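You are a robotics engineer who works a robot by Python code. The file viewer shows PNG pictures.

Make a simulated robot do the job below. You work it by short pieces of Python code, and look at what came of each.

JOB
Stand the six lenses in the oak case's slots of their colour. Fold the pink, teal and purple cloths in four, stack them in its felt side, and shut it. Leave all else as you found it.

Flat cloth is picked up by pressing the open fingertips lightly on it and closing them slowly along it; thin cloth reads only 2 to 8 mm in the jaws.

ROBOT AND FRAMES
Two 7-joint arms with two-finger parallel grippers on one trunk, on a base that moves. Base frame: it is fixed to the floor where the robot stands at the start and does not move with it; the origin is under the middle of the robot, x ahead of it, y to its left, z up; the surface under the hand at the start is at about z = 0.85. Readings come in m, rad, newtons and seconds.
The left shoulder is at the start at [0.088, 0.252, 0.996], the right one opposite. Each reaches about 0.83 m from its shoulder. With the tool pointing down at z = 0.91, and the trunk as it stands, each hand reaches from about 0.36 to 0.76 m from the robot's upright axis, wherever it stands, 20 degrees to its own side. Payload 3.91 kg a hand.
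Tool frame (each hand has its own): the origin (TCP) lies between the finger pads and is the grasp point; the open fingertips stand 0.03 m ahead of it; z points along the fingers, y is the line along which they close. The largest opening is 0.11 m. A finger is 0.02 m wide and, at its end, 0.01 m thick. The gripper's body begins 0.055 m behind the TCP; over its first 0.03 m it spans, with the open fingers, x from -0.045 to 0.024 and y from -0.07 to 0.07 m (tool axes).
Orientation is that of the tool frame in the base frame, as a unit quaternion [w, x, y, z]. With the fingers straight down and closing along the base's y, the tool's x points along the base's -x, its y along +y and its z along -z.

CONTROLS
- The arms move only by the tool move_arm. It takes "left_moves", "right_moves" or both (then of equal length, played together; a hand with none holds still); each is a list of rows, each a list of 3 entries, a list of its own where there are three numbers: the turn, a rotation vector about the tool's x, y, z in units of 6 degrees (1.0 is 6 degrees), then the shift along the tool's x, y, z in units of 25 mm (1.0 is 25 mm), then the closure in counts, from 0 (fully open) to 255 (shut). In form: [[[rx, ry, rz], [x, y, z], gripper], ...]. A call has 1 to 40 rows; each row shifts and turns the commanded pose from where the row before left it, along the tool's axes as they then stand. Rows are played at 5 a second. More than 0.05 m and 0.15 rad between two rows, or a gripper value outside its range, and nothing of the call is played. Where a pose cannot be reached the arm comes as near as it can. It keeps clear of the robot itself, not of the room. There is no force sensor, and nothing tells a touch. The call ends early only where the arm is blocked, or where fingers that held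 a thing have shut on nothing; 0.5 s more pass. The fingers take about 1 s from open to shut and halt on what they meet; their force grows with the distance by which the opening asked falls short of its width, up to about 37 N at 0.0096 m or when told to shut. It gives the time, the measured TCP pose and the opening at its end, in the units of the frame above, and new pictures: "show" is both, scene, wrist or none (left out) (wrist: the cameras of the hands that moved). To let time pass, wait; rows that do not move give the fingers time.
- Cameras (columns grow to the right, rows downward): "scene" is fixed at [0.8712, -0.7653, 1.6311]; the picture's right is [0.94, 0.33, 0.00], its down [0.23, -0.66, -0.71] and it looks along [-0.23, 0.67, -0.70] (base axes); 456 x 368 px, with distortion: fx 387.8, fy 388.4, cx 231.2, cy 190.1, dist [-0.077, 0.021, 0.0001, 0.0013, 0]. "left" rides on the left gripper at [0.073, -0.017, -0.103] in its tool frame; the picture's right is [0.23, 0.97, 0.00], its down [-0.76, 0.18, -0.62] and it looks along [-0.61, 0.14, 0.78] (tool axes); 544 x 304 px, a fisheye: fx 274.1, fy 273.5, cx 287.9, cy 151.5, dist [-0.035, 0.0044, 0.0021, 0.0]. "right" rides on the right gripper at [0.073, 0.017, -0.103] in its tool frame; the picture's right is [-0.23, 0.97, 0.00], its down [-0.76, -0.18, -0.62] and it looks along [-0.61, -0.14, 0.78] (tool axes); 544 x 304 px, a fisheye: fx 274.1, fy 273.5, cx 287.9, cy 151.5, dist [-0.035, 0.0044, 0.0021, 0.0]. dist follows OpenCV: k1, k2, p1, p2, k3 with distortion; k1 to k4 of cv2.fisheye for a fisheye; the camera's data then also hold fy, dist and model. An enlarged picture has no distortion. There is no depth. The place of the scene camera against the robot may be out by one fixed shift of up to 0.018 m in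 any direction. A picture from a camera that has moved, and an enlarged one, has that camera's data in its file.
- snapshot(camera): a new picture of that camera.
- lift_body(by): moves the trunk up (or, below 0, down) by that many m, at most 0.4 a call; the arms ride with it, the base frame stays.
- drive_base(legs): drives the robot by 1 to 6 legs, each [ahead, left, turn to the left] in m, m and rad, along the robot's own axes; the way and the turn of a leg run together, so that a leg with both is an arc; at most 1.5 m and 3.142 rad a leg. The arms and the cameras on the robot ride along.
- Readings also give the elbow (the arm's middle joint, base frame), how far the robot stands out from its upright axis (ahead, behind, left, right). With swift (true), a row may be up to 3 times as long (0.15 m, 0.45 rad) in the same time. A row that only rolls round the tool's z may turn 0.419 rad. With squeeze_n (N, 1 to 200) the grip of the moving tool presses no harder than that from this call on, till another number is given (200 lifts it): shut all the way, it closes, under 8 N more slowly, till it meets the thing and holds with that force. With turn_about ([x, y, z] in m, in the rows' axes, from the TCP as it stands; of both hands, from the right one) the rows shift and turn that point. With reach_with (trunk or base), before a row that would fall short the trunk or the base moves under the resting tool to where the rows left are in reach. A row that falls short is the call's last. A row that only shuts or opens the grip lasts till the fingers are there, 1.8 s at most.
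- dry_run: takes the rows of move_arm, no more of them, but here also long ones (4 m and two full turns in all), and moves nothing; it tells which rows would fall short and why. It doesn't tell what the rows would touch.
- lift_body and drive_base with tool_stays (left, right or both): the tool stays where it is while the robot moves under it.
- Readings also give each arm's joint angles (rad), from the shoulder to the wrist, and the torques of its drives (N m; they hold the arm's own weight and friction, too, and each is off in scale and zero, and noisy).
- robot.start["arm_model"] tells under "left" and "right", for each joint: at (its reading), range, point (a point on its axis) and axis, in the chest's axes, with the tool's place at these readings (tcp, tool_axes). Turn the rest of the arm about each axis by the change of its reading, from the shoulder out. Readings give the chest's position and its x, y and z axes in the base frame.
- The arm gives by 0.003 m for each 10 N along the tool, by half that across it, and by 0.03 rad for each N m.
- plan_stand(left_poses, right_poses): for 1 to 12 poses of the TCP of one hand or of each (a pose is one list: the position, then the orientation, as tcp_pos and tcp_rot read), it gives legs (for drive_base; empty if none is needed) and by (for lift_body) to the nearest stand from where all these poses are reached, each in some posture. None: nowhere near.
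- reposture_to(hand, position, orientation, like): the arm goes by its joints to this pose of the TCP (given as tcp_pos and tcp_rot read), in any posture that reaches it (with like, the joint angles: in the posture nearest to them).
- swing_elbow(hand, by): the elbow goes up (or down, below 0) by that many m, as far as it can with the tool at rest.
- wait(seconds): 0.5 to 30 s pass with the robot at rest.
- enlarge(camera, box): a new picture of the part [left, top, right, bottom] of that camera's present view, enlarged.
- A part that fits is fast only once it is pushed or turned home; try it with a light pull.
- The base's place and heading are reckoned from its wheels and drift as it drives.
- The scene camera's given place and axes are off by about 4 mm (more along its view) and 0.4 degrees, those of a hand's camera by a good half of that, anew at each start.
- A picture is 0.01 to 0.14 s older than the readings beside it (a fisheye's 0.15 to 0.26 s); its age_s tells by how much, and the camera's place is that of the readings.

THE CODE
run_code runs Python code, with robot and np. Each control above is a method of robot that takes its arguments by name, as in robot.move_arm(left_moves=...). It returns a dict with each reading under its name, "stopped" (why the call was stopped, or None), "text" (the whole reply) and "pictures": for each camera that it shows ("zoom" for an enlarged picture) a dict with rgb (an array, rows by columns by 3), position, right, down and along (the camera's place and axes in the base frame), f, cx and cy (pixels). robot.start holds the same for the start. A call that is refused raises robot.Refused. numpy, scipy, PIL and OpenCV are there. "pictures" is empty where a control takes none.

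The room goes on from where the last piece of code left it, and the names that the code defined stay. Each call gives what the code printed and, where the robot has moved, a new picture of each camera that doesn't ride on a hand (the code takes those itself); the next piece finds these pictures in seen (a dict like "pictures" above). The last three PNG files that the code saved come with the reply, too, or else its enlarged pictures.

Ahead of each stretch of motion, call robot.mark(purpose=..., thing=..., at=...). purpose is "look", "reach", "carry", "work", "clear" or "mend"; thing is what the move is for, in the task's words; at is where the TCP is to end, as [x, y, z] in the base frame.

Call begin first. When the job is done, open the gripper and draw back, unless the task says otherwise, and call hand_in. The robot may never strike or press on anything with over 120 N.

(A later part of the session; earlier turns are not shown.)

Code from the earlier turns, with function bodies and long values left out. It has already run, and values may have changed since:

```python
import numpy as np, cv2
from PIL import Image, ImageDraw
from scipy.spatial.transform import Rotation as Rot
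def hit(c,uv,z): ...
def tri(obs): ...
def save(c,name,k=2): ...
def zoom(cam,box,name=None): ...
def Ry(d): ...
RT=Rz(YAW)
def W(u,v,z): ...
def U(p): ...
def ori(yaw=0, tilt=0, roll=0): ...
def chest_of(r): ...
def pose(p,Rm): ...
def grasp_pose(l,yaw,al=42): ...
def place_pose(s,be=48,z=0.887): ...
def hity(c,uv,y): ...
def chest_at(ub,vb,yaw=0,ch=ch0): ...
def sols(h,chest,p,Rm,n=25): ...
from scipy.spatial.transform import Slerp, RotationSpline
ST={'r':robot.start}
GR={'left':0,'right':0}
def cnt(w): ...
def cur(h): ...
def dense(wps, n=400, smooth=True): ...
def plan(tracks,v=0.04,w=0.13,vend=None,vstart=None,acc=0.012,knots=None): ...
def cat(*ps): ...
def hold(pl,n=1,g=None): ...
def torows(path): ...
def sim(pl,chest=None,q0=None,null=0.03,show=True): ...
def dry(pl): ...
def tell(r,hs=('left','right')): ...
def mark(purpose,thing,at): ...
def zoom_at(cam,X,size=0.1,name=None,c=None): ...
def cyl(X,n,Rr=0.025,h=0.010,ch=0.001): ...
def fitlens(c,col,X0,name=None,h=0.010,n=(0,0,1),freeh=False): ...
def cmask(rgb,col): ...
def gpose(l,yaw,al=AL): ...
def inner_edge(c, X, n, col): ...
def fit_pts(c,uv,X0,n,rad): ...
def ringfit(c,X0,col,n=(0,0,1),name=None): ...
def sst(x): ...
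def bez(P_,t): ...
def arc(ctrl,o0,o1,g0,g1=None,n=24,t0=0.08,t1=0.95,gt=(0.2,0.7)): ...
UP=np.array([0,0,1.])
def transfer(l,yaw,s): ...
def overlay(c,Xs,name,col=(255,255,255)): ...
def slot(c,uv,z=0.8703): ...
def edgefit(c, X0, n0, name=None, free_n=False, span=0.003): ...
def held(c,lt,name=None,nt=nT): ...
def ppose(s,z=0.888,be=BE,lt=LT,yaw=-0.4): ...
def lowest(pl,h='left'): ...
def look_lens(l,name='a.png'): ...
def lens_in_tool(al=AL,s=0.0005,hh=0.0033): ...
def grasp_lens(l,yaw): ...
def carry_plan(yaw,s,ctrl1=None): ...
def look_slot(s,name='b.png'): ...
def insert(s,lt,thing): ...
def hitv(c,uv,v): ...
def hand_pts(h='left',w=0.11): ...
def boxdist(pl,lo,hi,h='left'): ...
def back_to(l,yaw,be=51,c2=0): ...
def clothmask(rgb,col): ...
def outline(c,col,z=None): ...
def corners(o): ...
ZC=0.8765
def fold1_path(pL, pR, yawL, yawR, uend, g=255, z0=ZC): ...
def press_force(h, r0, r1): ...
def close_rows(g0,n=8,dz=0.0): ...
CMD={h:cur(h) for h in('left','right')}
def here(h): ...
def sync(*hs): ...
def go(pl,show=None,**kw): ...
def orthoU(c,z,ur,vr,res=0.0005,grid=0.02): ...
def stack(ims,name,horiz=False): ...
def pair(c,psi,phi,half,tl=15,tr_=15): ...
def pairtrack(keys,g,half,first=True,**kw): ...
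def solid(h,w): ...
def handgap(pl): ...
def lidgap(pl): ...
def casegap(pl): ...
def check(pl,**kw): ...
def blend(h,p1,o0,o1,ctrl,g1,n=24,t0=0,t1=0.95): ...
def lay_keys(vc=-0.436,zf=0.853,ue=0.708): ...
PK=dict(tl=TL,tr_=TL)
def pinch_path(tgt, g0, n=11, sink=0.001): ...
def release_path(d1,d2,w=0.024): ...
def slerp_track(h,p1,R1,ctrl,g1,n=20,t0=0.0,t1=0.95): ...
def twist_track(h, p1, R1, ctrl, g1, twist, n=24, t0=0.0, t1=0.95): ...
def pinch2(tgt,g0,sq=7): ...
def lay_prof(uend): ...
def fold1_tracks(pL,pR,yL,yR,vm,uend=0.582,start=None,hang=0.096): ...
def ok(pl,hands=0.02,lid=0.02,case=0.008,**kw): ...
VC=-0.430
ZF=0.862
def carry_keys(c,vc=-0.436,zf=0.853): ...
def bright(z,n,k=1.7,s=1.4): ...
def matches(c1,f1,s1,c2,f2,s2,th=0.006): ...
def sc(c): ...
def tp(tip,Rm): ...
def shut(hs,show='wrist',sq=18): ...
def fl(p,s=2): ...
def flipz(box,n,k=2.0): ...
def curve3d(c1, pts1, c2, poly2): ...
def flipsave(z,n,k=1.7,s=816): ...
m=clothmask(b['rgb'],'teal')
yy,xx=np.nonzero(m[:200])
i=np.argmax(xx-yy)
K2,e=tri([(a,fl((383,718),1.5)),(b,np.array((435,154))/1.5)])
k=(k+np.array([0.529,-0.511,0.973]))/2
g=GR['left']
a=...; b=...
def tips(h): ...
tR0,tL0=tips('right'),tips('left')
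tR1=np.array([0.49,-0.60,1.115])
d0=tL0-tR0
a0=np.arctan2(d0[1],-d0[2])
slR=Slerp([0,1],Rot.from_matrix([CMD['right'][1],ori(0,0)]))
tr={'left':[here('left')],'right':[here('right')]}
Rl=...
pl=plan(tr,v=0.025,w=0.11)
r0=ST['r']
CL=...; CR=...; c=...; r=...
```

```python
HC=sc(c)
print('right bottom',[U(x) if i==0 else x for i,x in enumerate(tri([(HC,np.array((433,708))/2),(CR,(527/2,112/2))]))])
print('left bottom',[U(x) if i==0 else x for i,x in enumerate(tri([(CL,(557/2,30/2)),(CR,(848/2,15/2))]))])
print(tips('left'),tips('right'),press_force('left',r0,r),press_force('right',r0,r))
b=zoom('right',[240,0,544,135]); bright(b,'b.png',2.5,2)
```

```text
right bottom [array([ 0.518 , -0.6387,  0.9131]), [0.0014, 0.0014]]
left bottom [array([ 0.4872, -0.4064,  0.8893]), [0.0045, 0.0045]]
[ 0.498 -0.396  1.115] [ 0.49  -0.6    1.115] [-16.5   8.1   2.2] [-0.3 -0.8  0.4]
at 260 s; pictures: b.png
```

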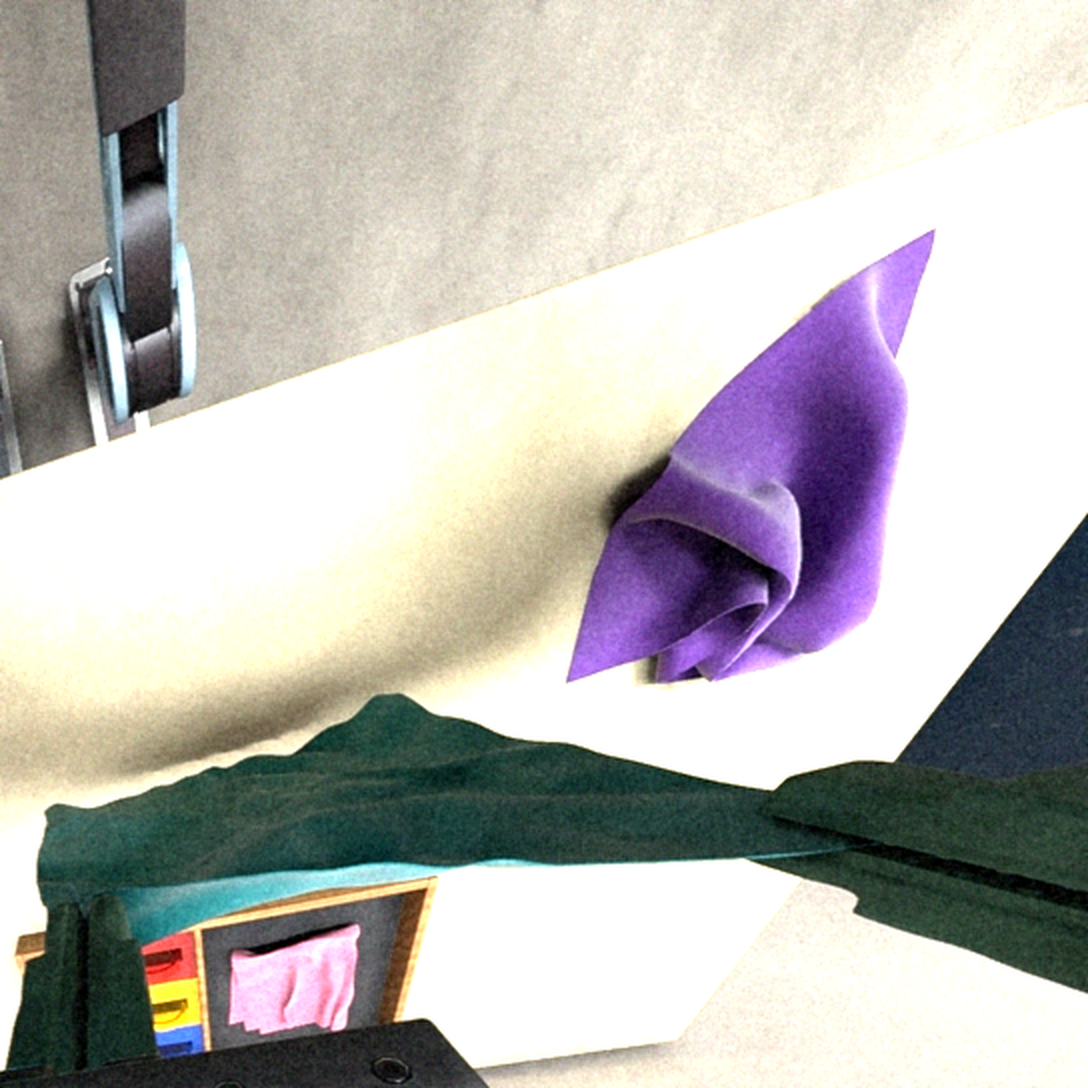

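```python
prof=[(0.474,1.088),(0.482,1.072),(0.512,1.042),(0.555,1.002),(0.590,0.968),(0.606,0.952)]
Rl=ori(270,3); Rr=ori(0,0); tr={'left':[here('left')],'right':[here('right')]}
for u,z in prof:
    tr['left'].append((tp((u,-0.395,z),Rl),Rl,255)); tr['right'].append((tp((u-0.022,-0.5995,z-0.016),Rr),Rr,255))
pl=plan(tr,v=[0.014,0.01,0.014,0.016,0.016,0.012],acc=0.005)
if ok(pl):
    mark('work','teal cloth',W(0.6,-0.5,0.98)); r=go(pl,show='wrist'); CL,CR=r['pictures']['left'],r['pictures']['right']; save(CL,'a.png'); b=zoom('right',[150,0,480,140]); bright(b,'b.png',2.2,1.8); c=zoom('scene',[120,220,240,368]); bright(c,'c.png',2.0,1.5)
```

```text
left n 19 maxerr 0.0 min elbow z 1.162 min margin 0.16 q [ 2.37  0.77 -1.7   1.81 -1.34  1.54  2.61]
right n 19 maxerr 0.0 min elbow z 1.149 min margin 0.25 q [ 2.26  0.23 -1.6   1.61  1.73 -1.58  1.37]
gaps: hands 0.091 lid 0.195 case 0.072
DRY 19 rows: every row is in reach
left uvz [ 0.6063 -0.3948  0.9818] w 0.0018 elbow [ 0.42 -0.14  1.18] q [ 2.45  0.76 -1.8   1.81 -1.3   1.48  2.6 ]
right uvz [ 0.5847 -0.5996  0.9654] w 0.0021 elbow [ 0.49 -0.89  1.16] q [ 2.31  0.23 -1.66  1.61  1.78 -1.52  1.35]
t 264.2 stopped None
 err left [ 0.0003 -0.0013 -0.0002] [ 0.07 -0.02  0.15]
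 err right [ 0.0007 -0.0001 -0.0006] [0.33 0.15 0.06]
at 264 s; pictures: scene, a.png, b.png, c.png
```

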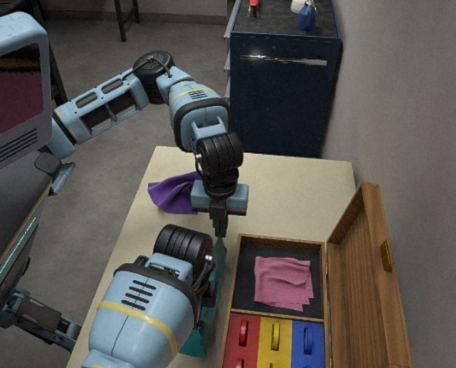

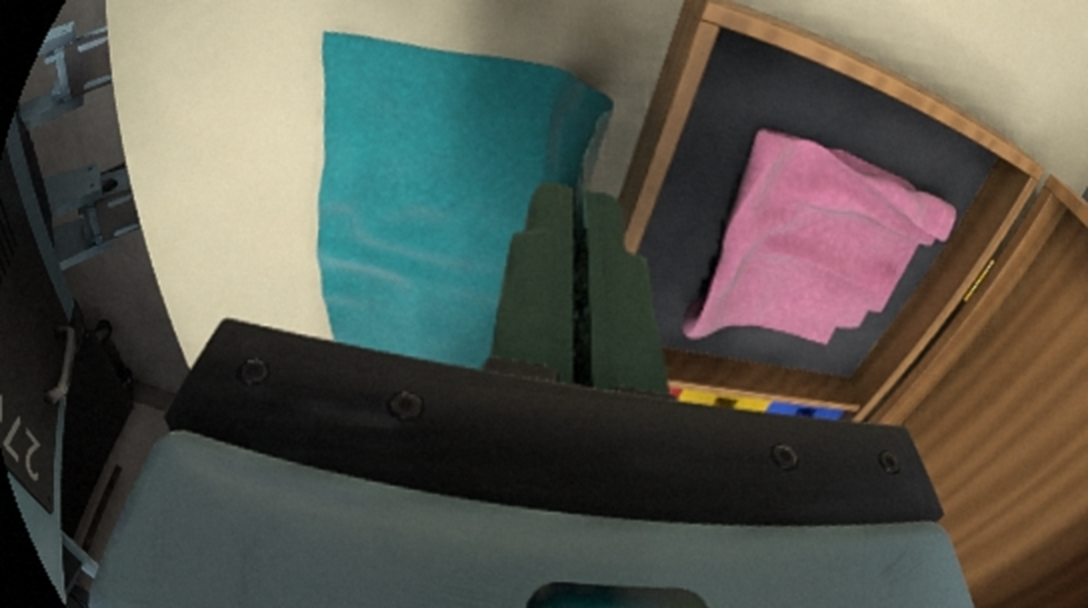

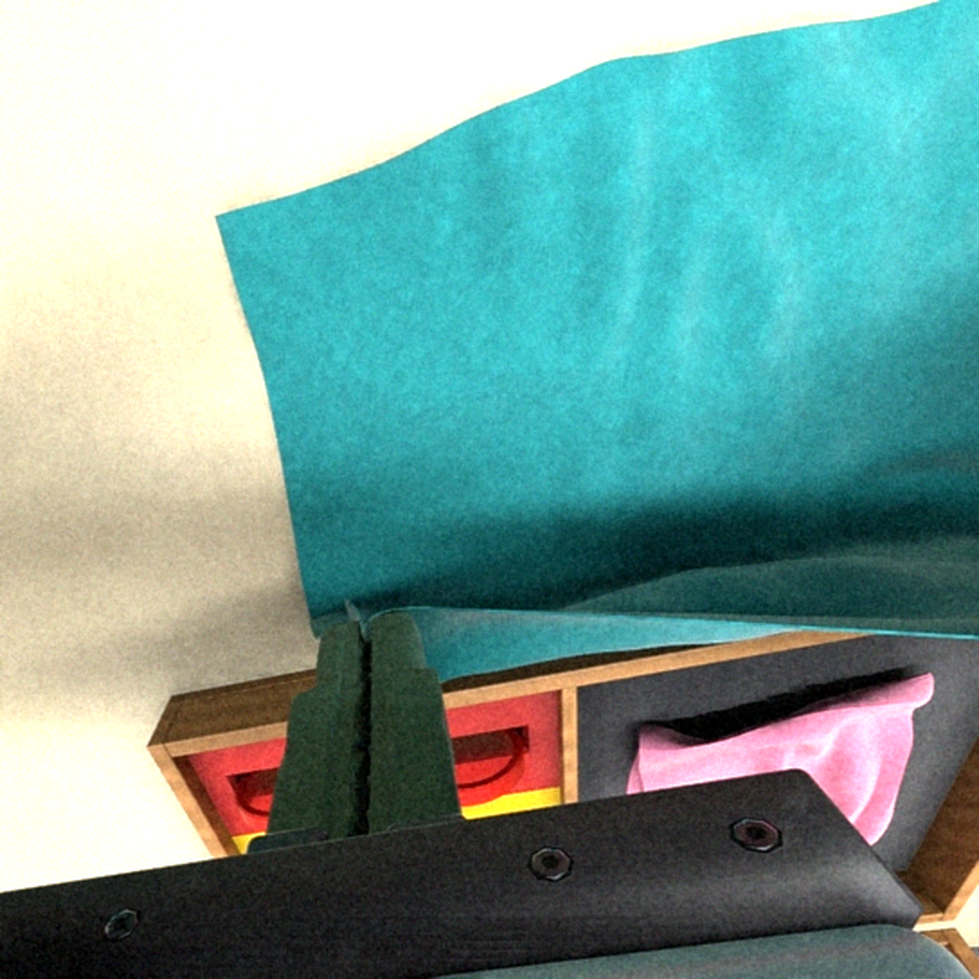

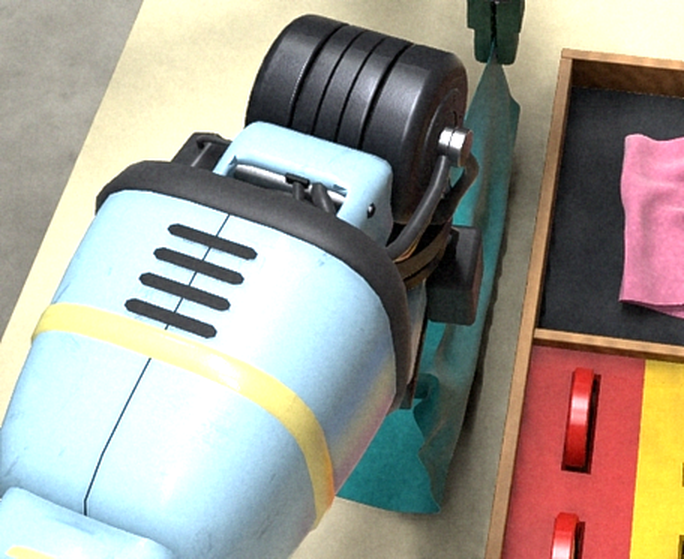

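```python
cL=U(hit(CL,[(324/2,32/2)],0.848))[0]; cR=U(hit(b,[(216/1.8,216/1.8)],0.847))[0]; print(cL,cR,np.linalg.norm(cL-cR))
def lean(Rm,deg): return RT@Ry(-deg)@RT.T@Rm
eL=np.array([cL[0]+0.024,cL[1]-0.014,0.858]); eR=np.array([cR[0]+0.012,eL[1]-0.2045,0.8535]); print(eL,eR)
sL,sR=tips('left'),tips('right'); tr={'left':[here('left')],'right':[here('right')]}
for fu,fz,ln in[(0.18,0.06,5),(0.5,0.32,16),(0.8,0.66,28),(0.96,0.92,35),(1,1,36)]:
    f=np.array([fu,fu,fz]); Rl=lean(ori(270,3),ln)
    tr['left'].append((tp(sL+(eL-sL)*f,Rl),Rl,255)); tr['right'].append((tp(sR+(eR-sR)*f,Rr),Rr,255))
pl=plan(tr,v=0.014,acc=0.005,w=0.09); go_=ok(pl)
```

```text
[ 0.4865 -0.3843  0.848 ] [ 0.4892 -0.6242  0.847 ] 0.23991667339354297
[ 0.5105 -0.3983  0.858 ] [ 0.5012 -0.6028  0.8535]
left n 12 maxerr 0.0517 min elbow z 0.974 min margin 0.0 q [ 1.44  0.97 -1.17  2.51 -2.52  1.7   3.  ]
right n 12 maxerr 0.0 min elbow z 1.112 min margin 0.49 q [ 2.16  0.27 -1.7   1.93  1.59 -1.44  1.65]
gaps: hands 0.091 lid 0.195 case 0.072
DRY 12 rows: left hand would fall short: row 9, 10, 11, 12 (row 9: joint 4, 7 at its end (1 is at the shoulder); short by 0.005 m and 0.017 rad; the last pose is in reach with the trunk moved by 0.1 m; with reach_with the robot looks for a place from which the rows are in reach)
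at 264 s; pictures: scene
```

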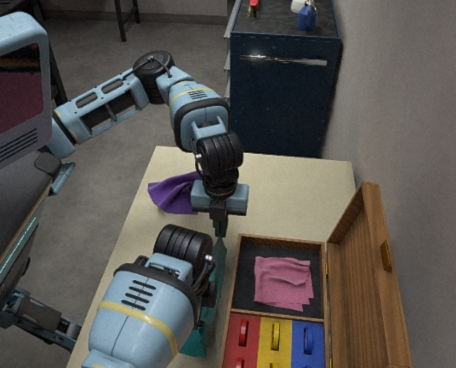

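```python
def ph2(lnmax,yaw,tl):
    tr={'left':[here('left')],'right':[here('right')]}
    for fu,fz,k in[(0.18,0.06,0.15),(0.5,0.32,0.45),(0.8,0.66,0.78),(0.96,0.92,0.96),(1,1,1)]:
        f=np.array([fu,fu,fz]); Rl=lean(ori(270+(yaw-270)*k,3+(tl-3)*k),lnmax*k)
        tr['left'].append((tp(sL+(eL-sL)*f,Rl),Rl,255)); tr['right'].append((tp(sR+(eR-sR)*f,Rr),Rr,255))
    return plan(tr,v=0.014,acc=0.005,w=0.09)
for a_ in[(0,270,3),(10,266,10),(15,262,12),(20,262,15)]: print(a_); _=sim(ph2(*a_))
```

```text
(0, 270, 3)
left n 11 maxerr 0.0 min elbow z 1.132 min margin 0.12 q [ 2.3   0.89 -1.86  2.21 -1.54  1.34  2.88]
right n 11 maxerr 0.0 min elbow z 1.112 min margin 0.49 q [ 2.16  0.27 -1.7   1.93  1.59 -1.44  1.65]
(10, 266, 10)
left n 11 maxerr 0.0 min elbow z 1.111 min margin 0.17 q [ 2.21  1.03 -1.78  2.35 -1.73  1.24  2.83]
right n 11 maxerr 0.0 min elbow z 1.112 min margin 0.49 q [ 2.16  0.27 -1.7   1.93  1.59 -1.44  1.65]
(15, 262, 12)
left n 12 maxerr 0.0 min elbow z 1.102 min margin 0.12 q [ 2.16  1.08 -1.75  2.4  -1.82  1.21  2.78]
right n 12 maxerr 0.0 min elbow z 1.112 min margin 0.49 q [ 2.16  0.27 -1.7   1.93  1.59 -1.44  1.65]
(20, 262, 15)
left n 12 maxerr 0.0 min elbow z 1.094 min margin 0.06 q [ 2.12  1.14 -1.73  2.45 -1.93  1.15  2.78]
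right n 12 maxerr 0.0 min elbow z 1.112 min margin 0.49 q [ 2.16  0.27 -1.7   1.93  1.59 -1.44  1.65]
at 264 s; pictures: none, as the robot has not moved
```

```python
eL=np.array([cL[0]+0.023,cL[1]-0.014,0.857]); pl=ph2(10,266,7)
if ok(pl):
    mark('work','teal cloth',W(0.505,-0.5,0.885)); r=go(pl,show='wrist'); CL,CR=r['pictures']['left'],r['pictures']['right']
    a=zoom('left',[230,30,460,190]); bright(a,'a.png',1.6,1.5); b=zoom('right',[190,20,480,190]); bright(b,'b.png',2.0,1.7)
```

```text
left n 12 maxerr 0.0 min elbow z 1.112 min margin 0.12 q [ 2.21  1.   -1.78  2.35 -1.75  1.29  2.88]
right n 12 maxerr 0.0 min elbow z 1.112 min margin 0.49 q [ 2.16  0.27 -1.7   1.93  1.59 -1.44  1.65]
gaps: hands 0.091 lid 0.195 case 0.072
DRY 12 rows: every row is in reach
left uvz [ 0.5053 -0.3957  0.8862] w 0.0018 elbow [ 0.38 -0.08  1.13] q [ 2.34  0.97 -1.92  2.35 -1.73  1.22  2.9 ]
right uvz [ 0.5009 -0.6023  0.8834] w 0.0021 elbow [ 0.49 -0.91  1.13] q [ 2.23  0.26 -1.78  1.94  1.64 -1.36  1.64]
t 267.1 stopped None
 err left [ 0.0006 -0.001  -0.0002] [ 0.37  0.05 -0.06]
 err right [-0.0003  0.0005 -0.0001] [0.32 0.26 0.06]
at 267 s; pictures: scene, a.png, b.png
```

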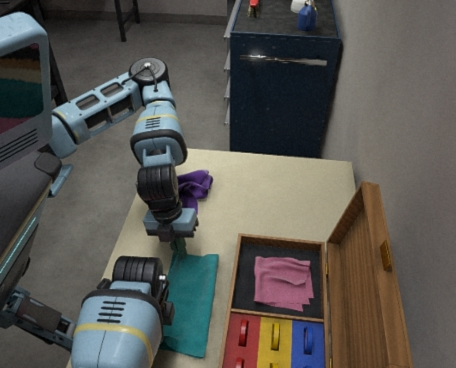

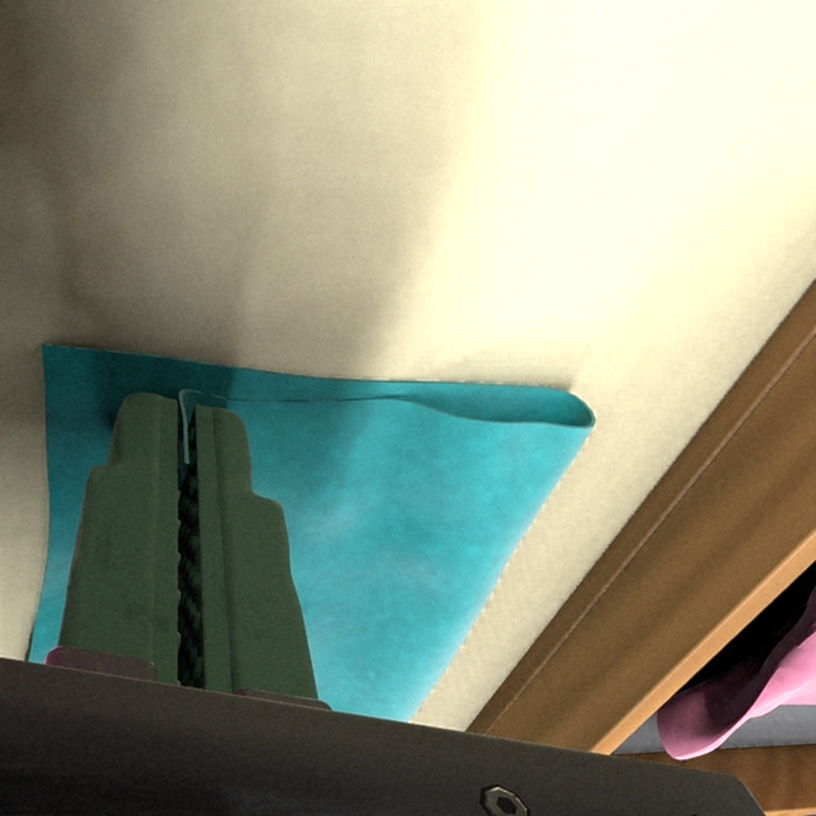

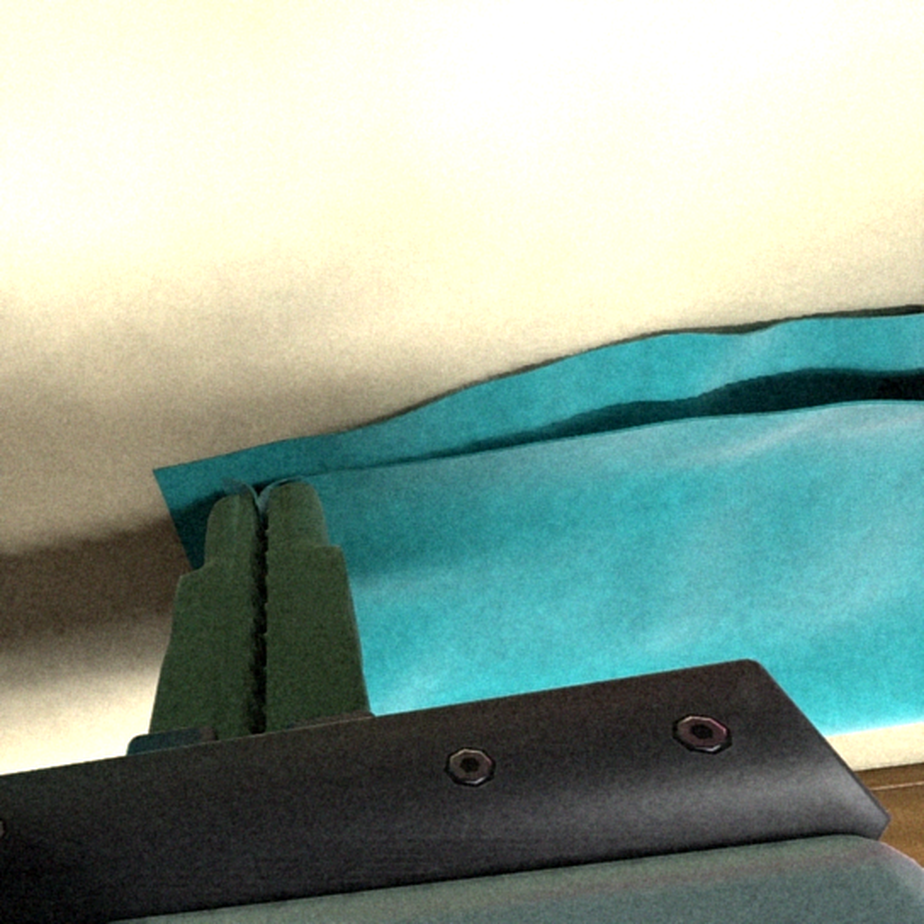

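```python
print(U(hit(a,[(43/1.5,344/1.5)],0.848)),U(hit(b,[(153/1.7,469/1.7)],0.847)))
tl_,tr_=tips('left'),tips('right'); RlA=CMD['left'][1]; RlB=lean(ori(262,6),0); RlC=ori(250,6)
gL=cnt(0.018); gR=cnt(0.026)
dn=np.array([tr_[0],tr_[1],0.8478])
P0={'left':[here('left')],'right':[here('right')]}
def add(pl,l,r_): pl['left'].append(l); pl['right'].append(r_)
add(P0,(tp(tl_,RlA),RlA,255),(tp((tr_+dn)/2,Rr),Rr,255)); add(P0,(tp(tl_,RlA),RlA,255),(tp(dn,Rr),Rr,255)); add(P0,(tp(tl_,RlA),RlA,255),(tp(dn,Rr),Rr,255))
for k in(1,2,3): add(P0,(tp(tl_,RlA),RlA,gL),(tp(dn+[0,-0.0035*k,0],Rr),Rr,int(255+(gR-255)*k/3)))
add(P0,P0['left'][-1],P0['right'][-1])
dn2=dn+[0,-0.0105,0]
P1=plan({'left':[P0['left'][-1],(tp(tl_+[-0.022,0,0.001],RlB),RlB,gL),(tp(tl_+[-0.028,0,0.012],RlB),RlB,gL),(tp(tl_+[-0.015,0.0,0.06],RlC),RlC,gL)],
         'right':[P0['right'][-1],(tp(dn2+[0,0,0.012],Rr),Rr,gR),(tp(dn2+[0,0,0.025],Rr),Rr,gR),(tp(dn2+[0,0.005,0.06],Rr),Rr,gR)]},v=0.014)
pl=cat(P0,P1)
if ok(pl):
    mark('clear','teal cloth',W(0.5,-0.5,0.94)); r=go(pl,show='wrist'); CL,CR=r['pictures']['left'],r['pictures']['right']; save(CL,'a.png'); b=zoom('right',[190,0,520,190]); bright(b,'b.png',2.0,1.7)
    stack([orthoU(c,0.849,(0.44,0.65),(-0.67,-0.34)) for c in(CL,b)],'c.png')
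```

```text
[[ 0.4837 -0.3841  0.848 ]] [[ 0.4855 -0.6271  0.847 ]]
left n 15 maxerr 0.0 min elbow z 1.114 min margin 0.11 q [ 2.29  0.95 -1.65  2.24 -1.37  1.48  2.51]
right n 15 maxerr 0.0 min elbow z 1.121 min margin 0.53 q [ 2.28  0.29 -1.65  1.94  1.72 -1.48  1.63]
gaps: hands 0.097 lid 0.291 case 0.102
DRY 15 rows: every row is in reach
left uvz [ 0.4958 -0.3967  0.9466] w 0.0177 elbow [ 0.39 -0.09  1.16] q [ 2.44  0.93 -1.82  2.24 -1.34  1.39  2.49]
right uvz [ 0.5011 -0.6085  0.9379] w 0.0262 elbow [ 0.49 -0.92  1.16] q [ 2.32  0.29 -1.7   1.95  1.75 -1.43  1.62]
t 270.5 stopped None
 err left [ 0.0002 -0.0014 -0.0002] [ 0.13 -0.16 -0.39]
 err right [-0.0001 -0.0002  0.0001] [ 0.33  0.15 -0.28]
at 271 s; pictures: scene, a.png, b.png, c.png
```

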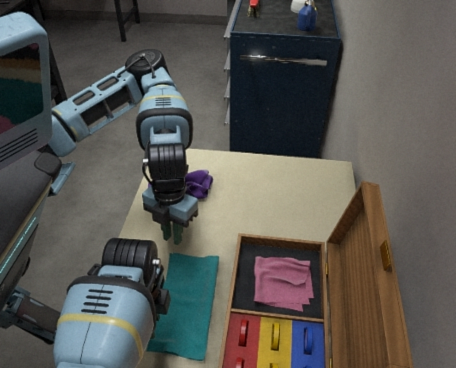

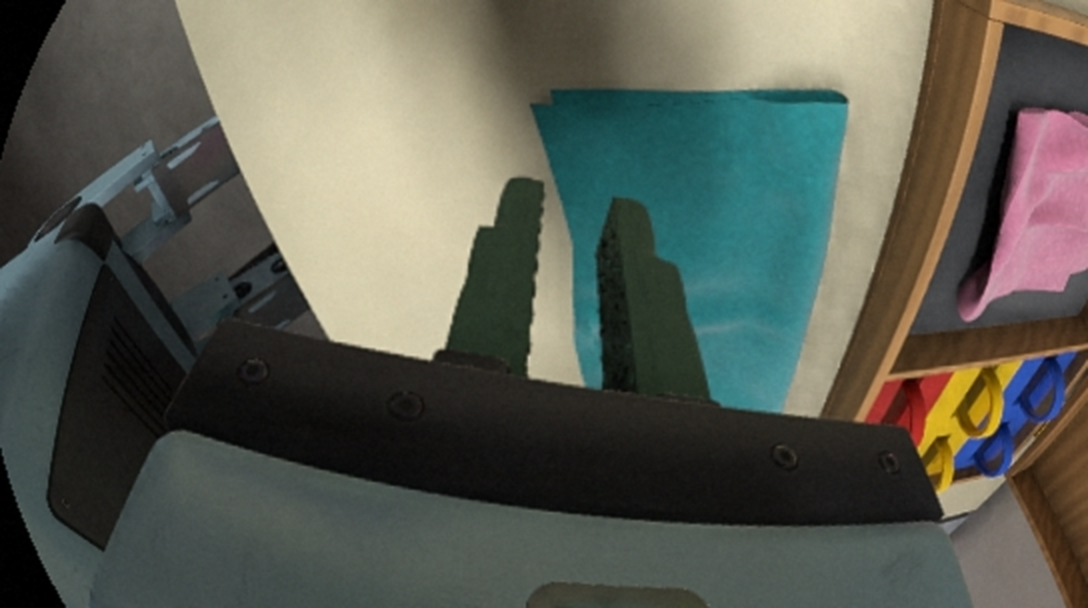

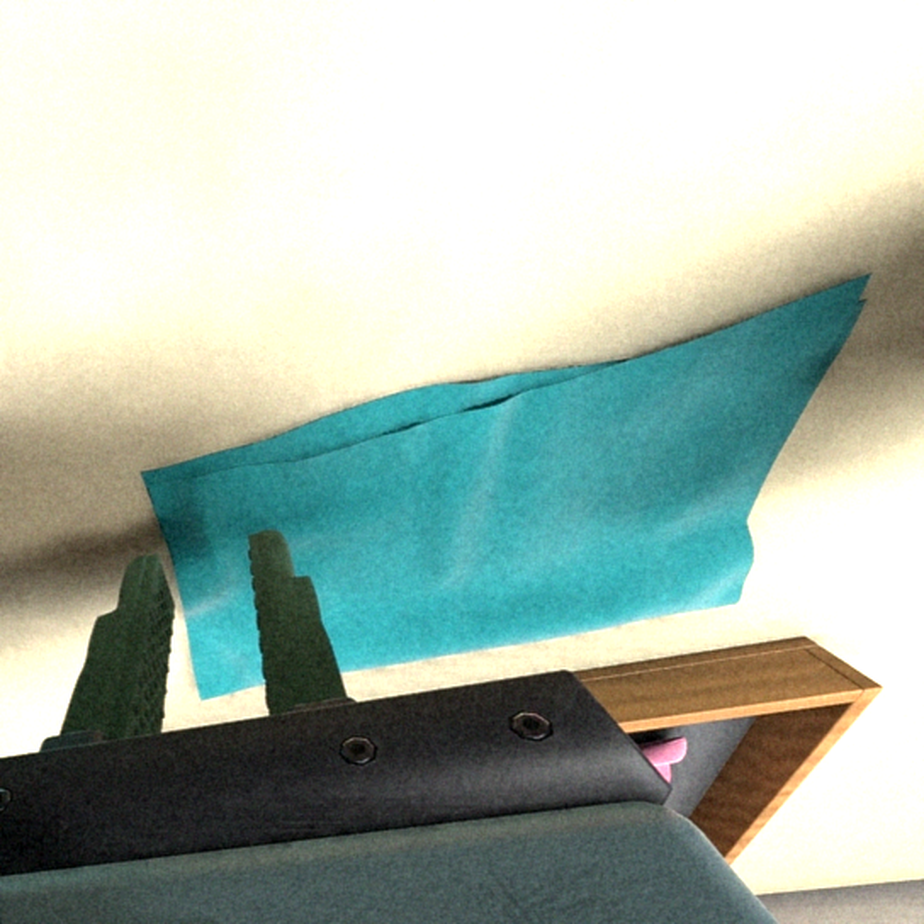

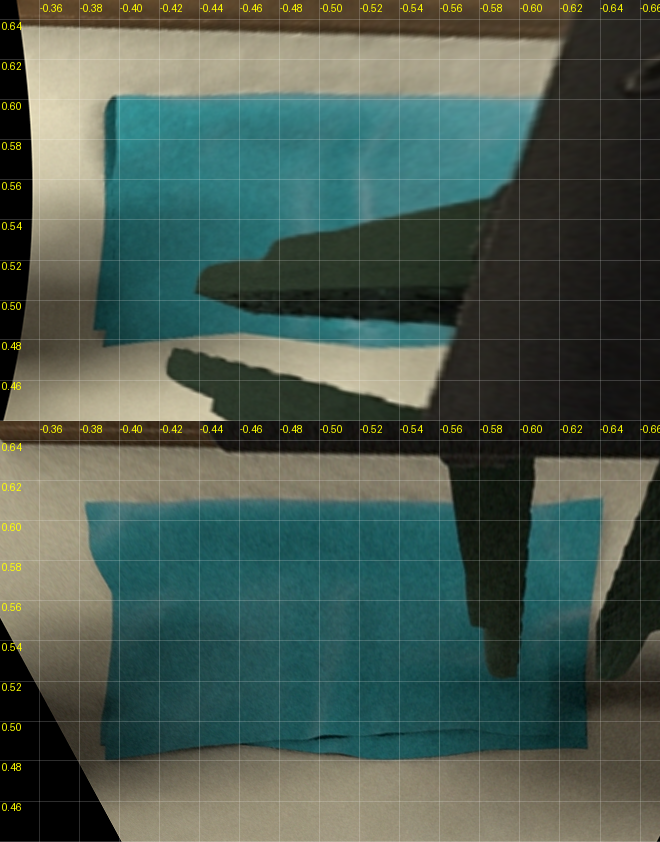

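```python
g=cnt(0.056); cP=(0.5495,-0.5125); HALF=0.0375
H0=pair((*cP,0.847+0.025),-90,0,HALF,**PK)
tr={'left':slerp_track('left',*H0['left'],[CMD['left'][0]+W(0.07,0.0,0.015),H0['left'][0]+W(0.02,0.04,0.03)],g,t1=0.85),
    'right':slerp_track('right',*H0['right'],[CMD['right'][0]+W(-0.015,0,0.005),H0['right'][0]+W(-0.02,-0.02,0.02)],g,t1=0.85)}
plA=plan(tr,w=0.145)
if ok(plA):
    mark('reach','teal cloth',W(*cP,ZC)); r=go(plA,show='wrist'); CL,CR=r['pictures']['left'],r['pictures']['right']
    stack([orthoU(c,0.849,(0.45,0.66),(-0.68,-0.35)) for c in(CL,CR)],'c.png')
```

```text
left n 12 maxerr 0.0 min elbow z 1.119 min margin 0.33 q [ 2.19  0.39 -1.73  1.53 -1.2   1.58  1.13]
right n 12 maxerr 0.0 min elbow z 1.144 min margin 0.38 q [ 2.26 -0.02 -1.74  1.83  1.38 -1.45  1.86]
gaps: hands 0.027 lid 0.147 case 0.044
DRY 12 rows: every row is in reach
left uvz [ 0.5869 -0.514   0.9028] w 0.0566 elbow [ 0.49 -0.25  1.12] q [ 2.18  0.38 -1.72  1.53 -1.2   1.59  1.14]
right uvz [ 0.5135 -0.5122  0.904 ] w 0.0561 elbow [ 0.49 -0.81  1.16] q [ 2.34 -0.03 -1.8   1.82  1.44 -1.37  1.87]
t 273.3 stopped None
 err left [ 0.0001 -0.0015 -0.0008] [0.28 0.06 0.04]
 err right [0.0012 0.0003 0.0004] [ 0.05  0.56 -0.25]
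at 273 s; pictures: scene, c.png
```

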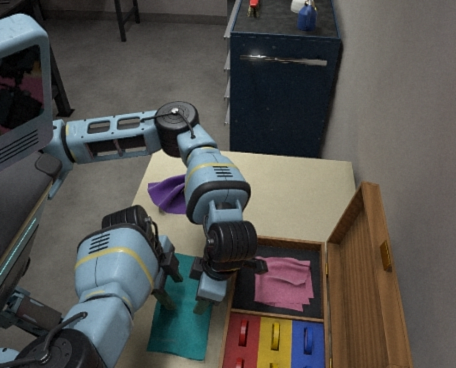

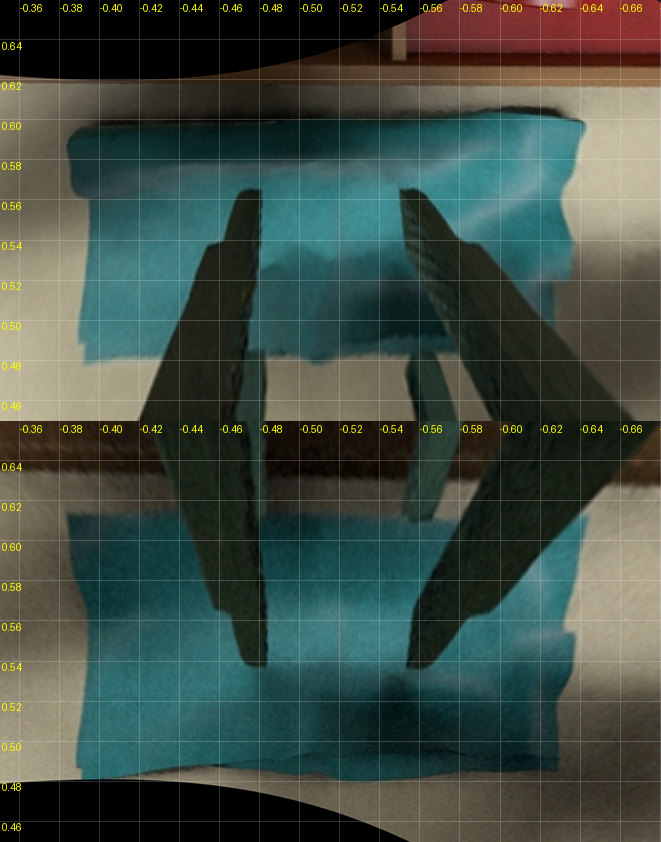

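```python
cP=(0.5495,-0.513)
T_=pair((*cP,0.8475),-90,0,HALF,**PK); T_['right']=(T_['right'][0]-UP*0.001,T_['right'][1])
r=pinch2(T_,g); mark('work','teal cloth',W(*cP,ZC)); r=shut(['left','right'])
CL,CR=r['pictures']['left'],r['pictures']['right']; save(CR,'a.png'); a=zoom('right',[220,30,340,140]); b=zoom('left',[225,40,345,150]); save(CL,'b.png')
Image.fromarray(np.clip(np.concatenate([a['rgb'],b['rgb']],1)*1.7,0,255).astype('u1')).save('c.png')
```

```text
left uvz [ 0.5872 -0.5134  0.8804] w 0.0566 elbow [ 0.49 -0.25  1.11] q [ 2.15  0.38 -1.76  1.52 -1.23  1.55  1.12]
right uvz [ 0.5124 -0.5124  0.8792] w 0.0561 elbow [ 0.49 -0.81  1.15] q [ 2.29 -0.04 -1.84  1.82  1.39 -1.34  1.89]
t 274.5 stopped None
 err left [ 0.0004 -0.0004  0.0013] [ 0.3  -0.16  0.04]
 err right [0.0002 0.0006 0.0011] [ 0.16  0.45 -0.12]
left force [-1.4  2.1  5.9]
right force [-0.3 -0.2  4.1]
left uvz [ 0.5872 -0.5139  0.8805] w 0.0025 elbow [ 0.49 -0.25  1.11] q [ 2.15  0.38 -1.76  1.52 -1.23  1.54  1.12]
right uvz [ 0.512  -0.5125  0.8793] w 0.0067 elbow [ 0.49 -0.81  1.15] q [ 2.29 -0.04 -1.84  1.82  1.38 -1.35  1.9 ]
t 278.3 stopped None
 err left [ 0.0004 -0.0009  0.0014] [ 0.3  -0.28 -0.07]
 err right [-0.0002  0.0005  0.0012] [ 0.26 -0.01 -0.45]
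left uvz [ 0.5872 -0.5139  0.8804] w 0.0028 elbow [ 0.49 -0.25  1.11] q [ 2.15  0.38 -1.76  1.52 -1.23  1.54  1.12]
right uvz [ 0.512  -0.5125  0.8793] w 0.0067 elbow [ 0.49 -0.81  1.15] q [ 2.29 -0.04 -1.84  1.82  1.38 -1.35  1.9 ]
t 279.0 stopped None
 err left [ 0.0004 -0.0009  0.0013] [ 0.3  -0.28 -0.07]
 err right [-0.0002  0.0005  0.0012] [ 0.24 -0.01 -0.34]
at 279 s; pictures: scene, a.png, b.png, c.png
```

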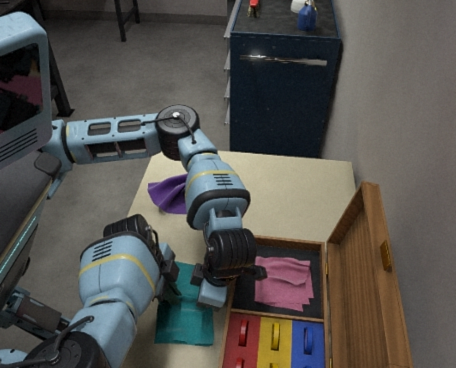

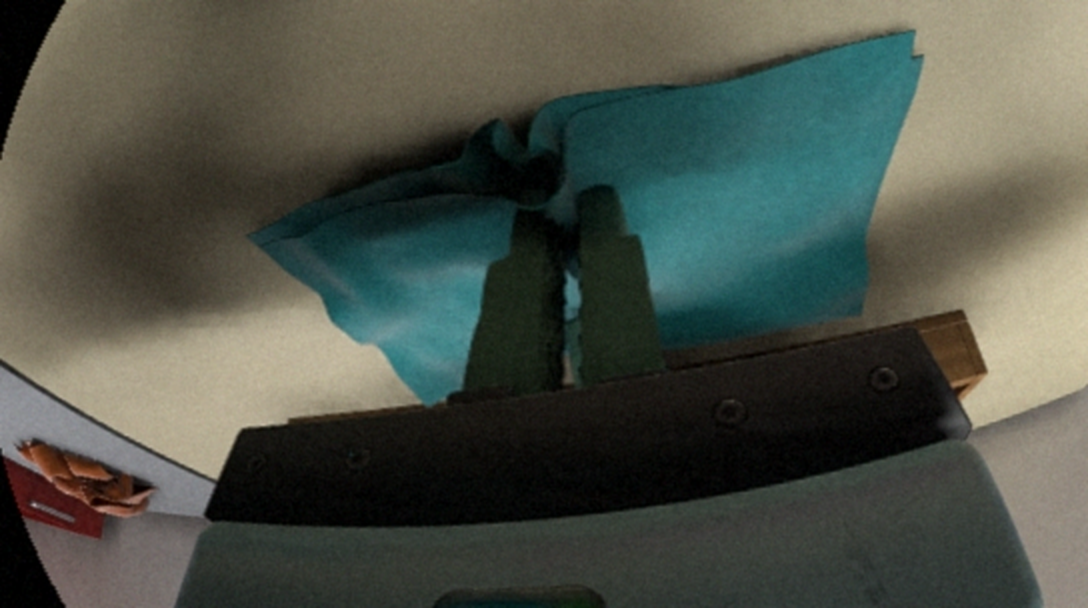

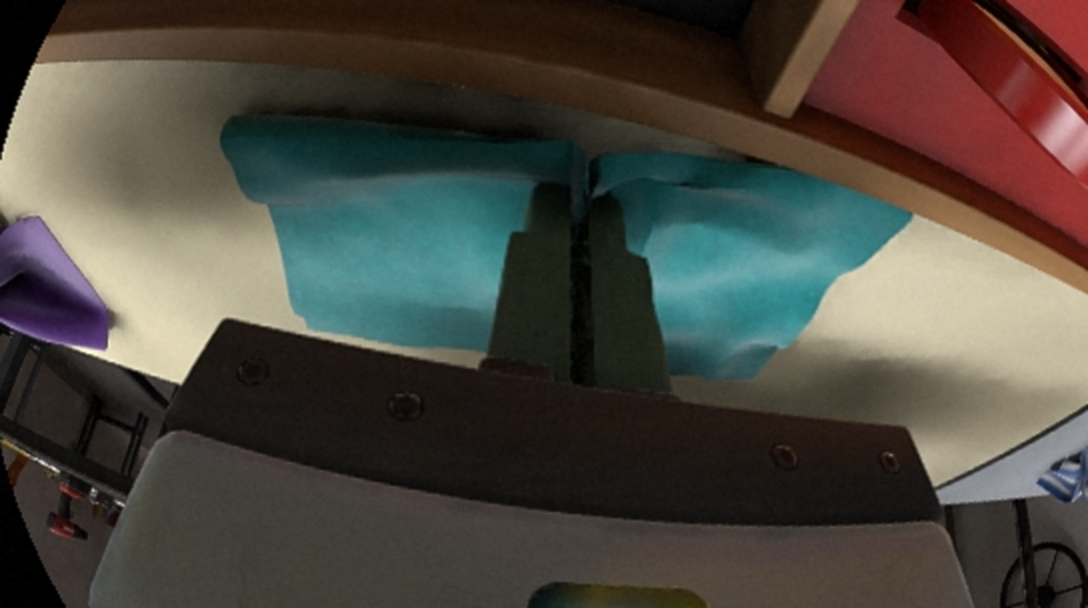

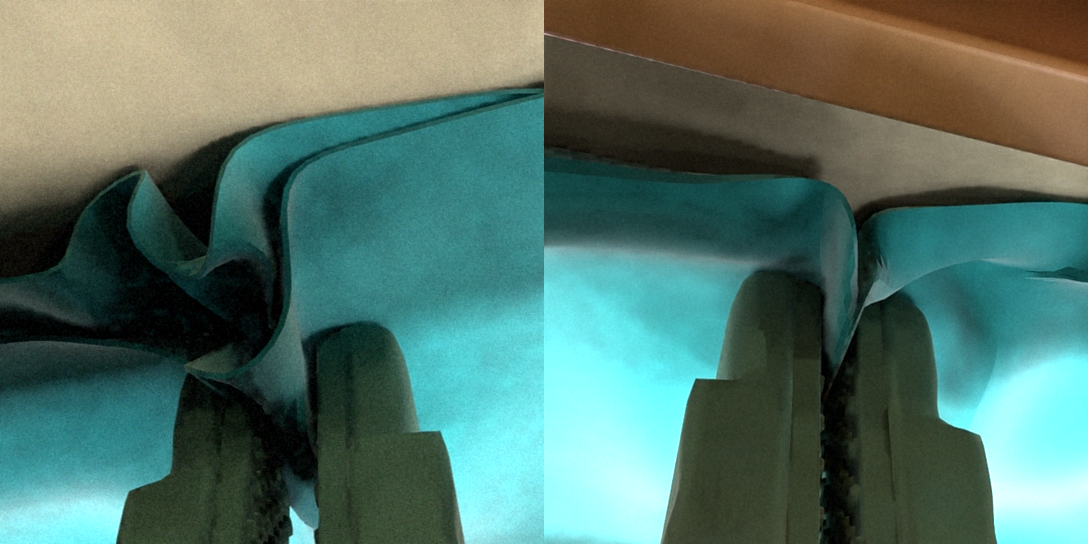

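```python
keys=carry_keys(cP,VC,ZF)
pl=plan(pairtrack(keys[:3],255,HALF,**PK),v=[0.014,0.02,0.022],w=0.11)
if ok(pl):
    mark('carry','teal cloth',W(0.708,VC,0.9)); r=go(pl,show='wrist'); c=zoom('scene',[150,190,270,320]); bright(c,'c.png',2.0,1.8)
    a=zoom('left',[210,0,370,140]); b=zoom('right',[210,0,370,140]); Image.fromarray(np.clip(np.concatenate([a['rgb'],b['rgb']],1)*1.8,0,255).astype('u1')).save('a.png')
```

```text
left n 13 maxerr 0.0 min elbow z 1.114 min margin 0.35 q [ 2.4   0.58 -1.67  1.45 -1.01  1.64  1.51]
right n 13 maxerr 0.0 min elbow z 1.155 min margin 0.37 q [ 2.4   0.   -1.53  1.57  1.58 -1.48  0.95]
gaps: hands 0.026 lid 0.144 case 0.038
DRY 13 rows: every row is in reach
left uvz [ 0.6305 -0.4464  1.0366] w 0.0025 elbow [ 0.46 -0.19  1.18] q [ 2.37  0.58 -1.64  1.45 -1.03  1.66  1.52]
right uvz [ 0.5706 -0.4882  1.0362] w 0.0062 elbow [ 0.48 -0.82  1.2 ] q [ 2.42  0.01 -1.56  1.57  1.62 -1.44  0.95]
t 282.1 stopped None
 err left [ 0.0009 -0.0018  0.    ] [ 0.16 -0.02 -0.08]
 err right [ 0.0021 -0.0008 -0.0004] [ 0.27  0.37 -0.06]
at 283 s; pictures: scene, c.png, a.png
```

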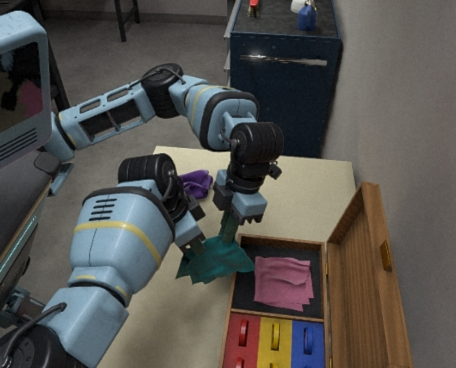

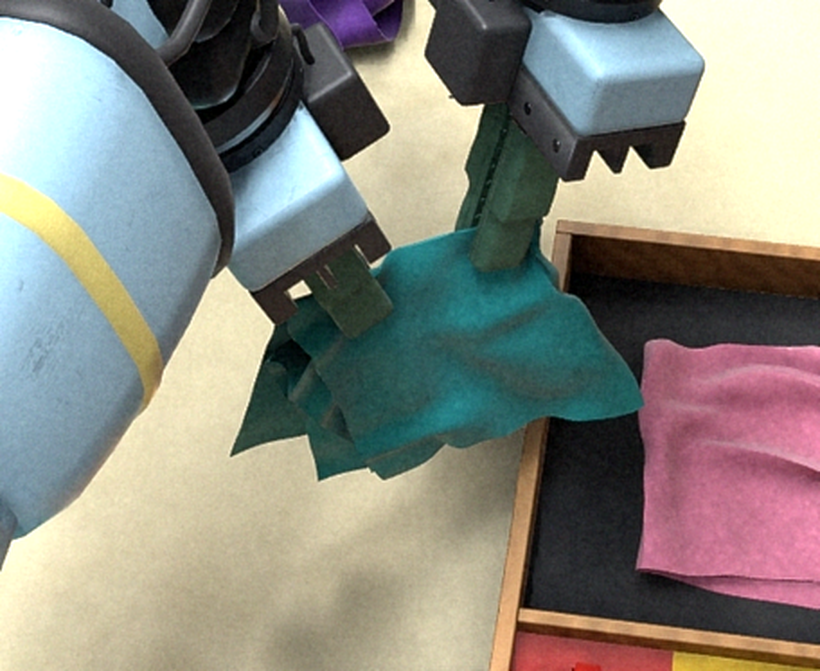

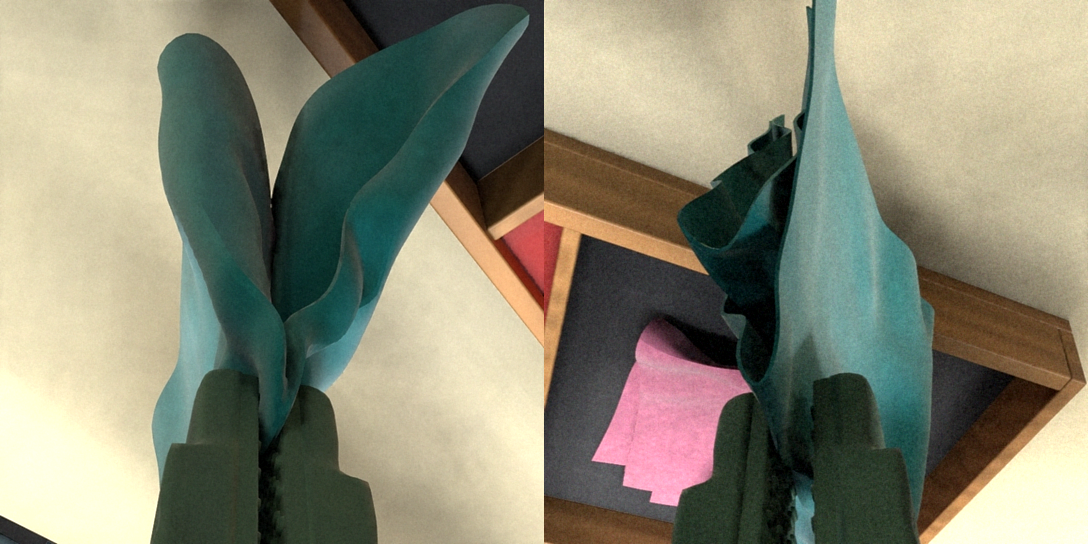

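```python
VC=-0.432
keys=carry_keys(cP,VC,ZF)[3:]+lay_keys(vc=VC,zf=ZF,ue=0.704)
pl=plan(pairtrack(keys,255,HALF,**PK),v=[0.022,0.022,0.016,0.012,0.014,0.014,0.012,0.01],w=0.1)
if ok(pl):
    r=go(pl,show='wrist'); save(r['pictures']['left'],'a.png'); save(r['pictures']['right'],'b.png'); c=zoom('scene',[220,220,340,330]); bright(c,'c.png',1.8,1.8)
```

```text
left n 27 maxerr 0.0 min elbow z 1.073 min margin 0.37 q [ 1.99  0.88 -1.52  1.8  -1.79  1.05  2.48]
right n 27 maxerr 0.0 min elbow z 1.073 min margin 0.2 q [ 2.03 -0.02 -1.57  1.27  1.19 -1.13 -0.29]
gaps: hands 0.026 lid 0.046 case 0.03
DRY 27 rows: every row is in reach
left uvz [ 0.6919 -0.396   0.9002] w 0.0025 elbow [ 0.42 -0.11  1.13] q [ 2.26  0.84 -1.89  1.8  -1.68  0.87  2.52]
right uvz [ 0.6918 -0.4697  0.8994] w 0.0021 elbow [ 0.5  -0.81  1.1 ] q [ 2.13 -0.02 -1.73  1.26  1.32 -1.01 -0.25]
t 288.6 stopped None
 err left [ 0.0008 -0.0012  0.0003] [ 0.55 -0.11  0.08]
 err right [ 0.0006 -0.0004 -0.0005] [ 0.35  0.22 -0.17]
at 289 s; pictures: scene, a.png, b.png, c.png
```

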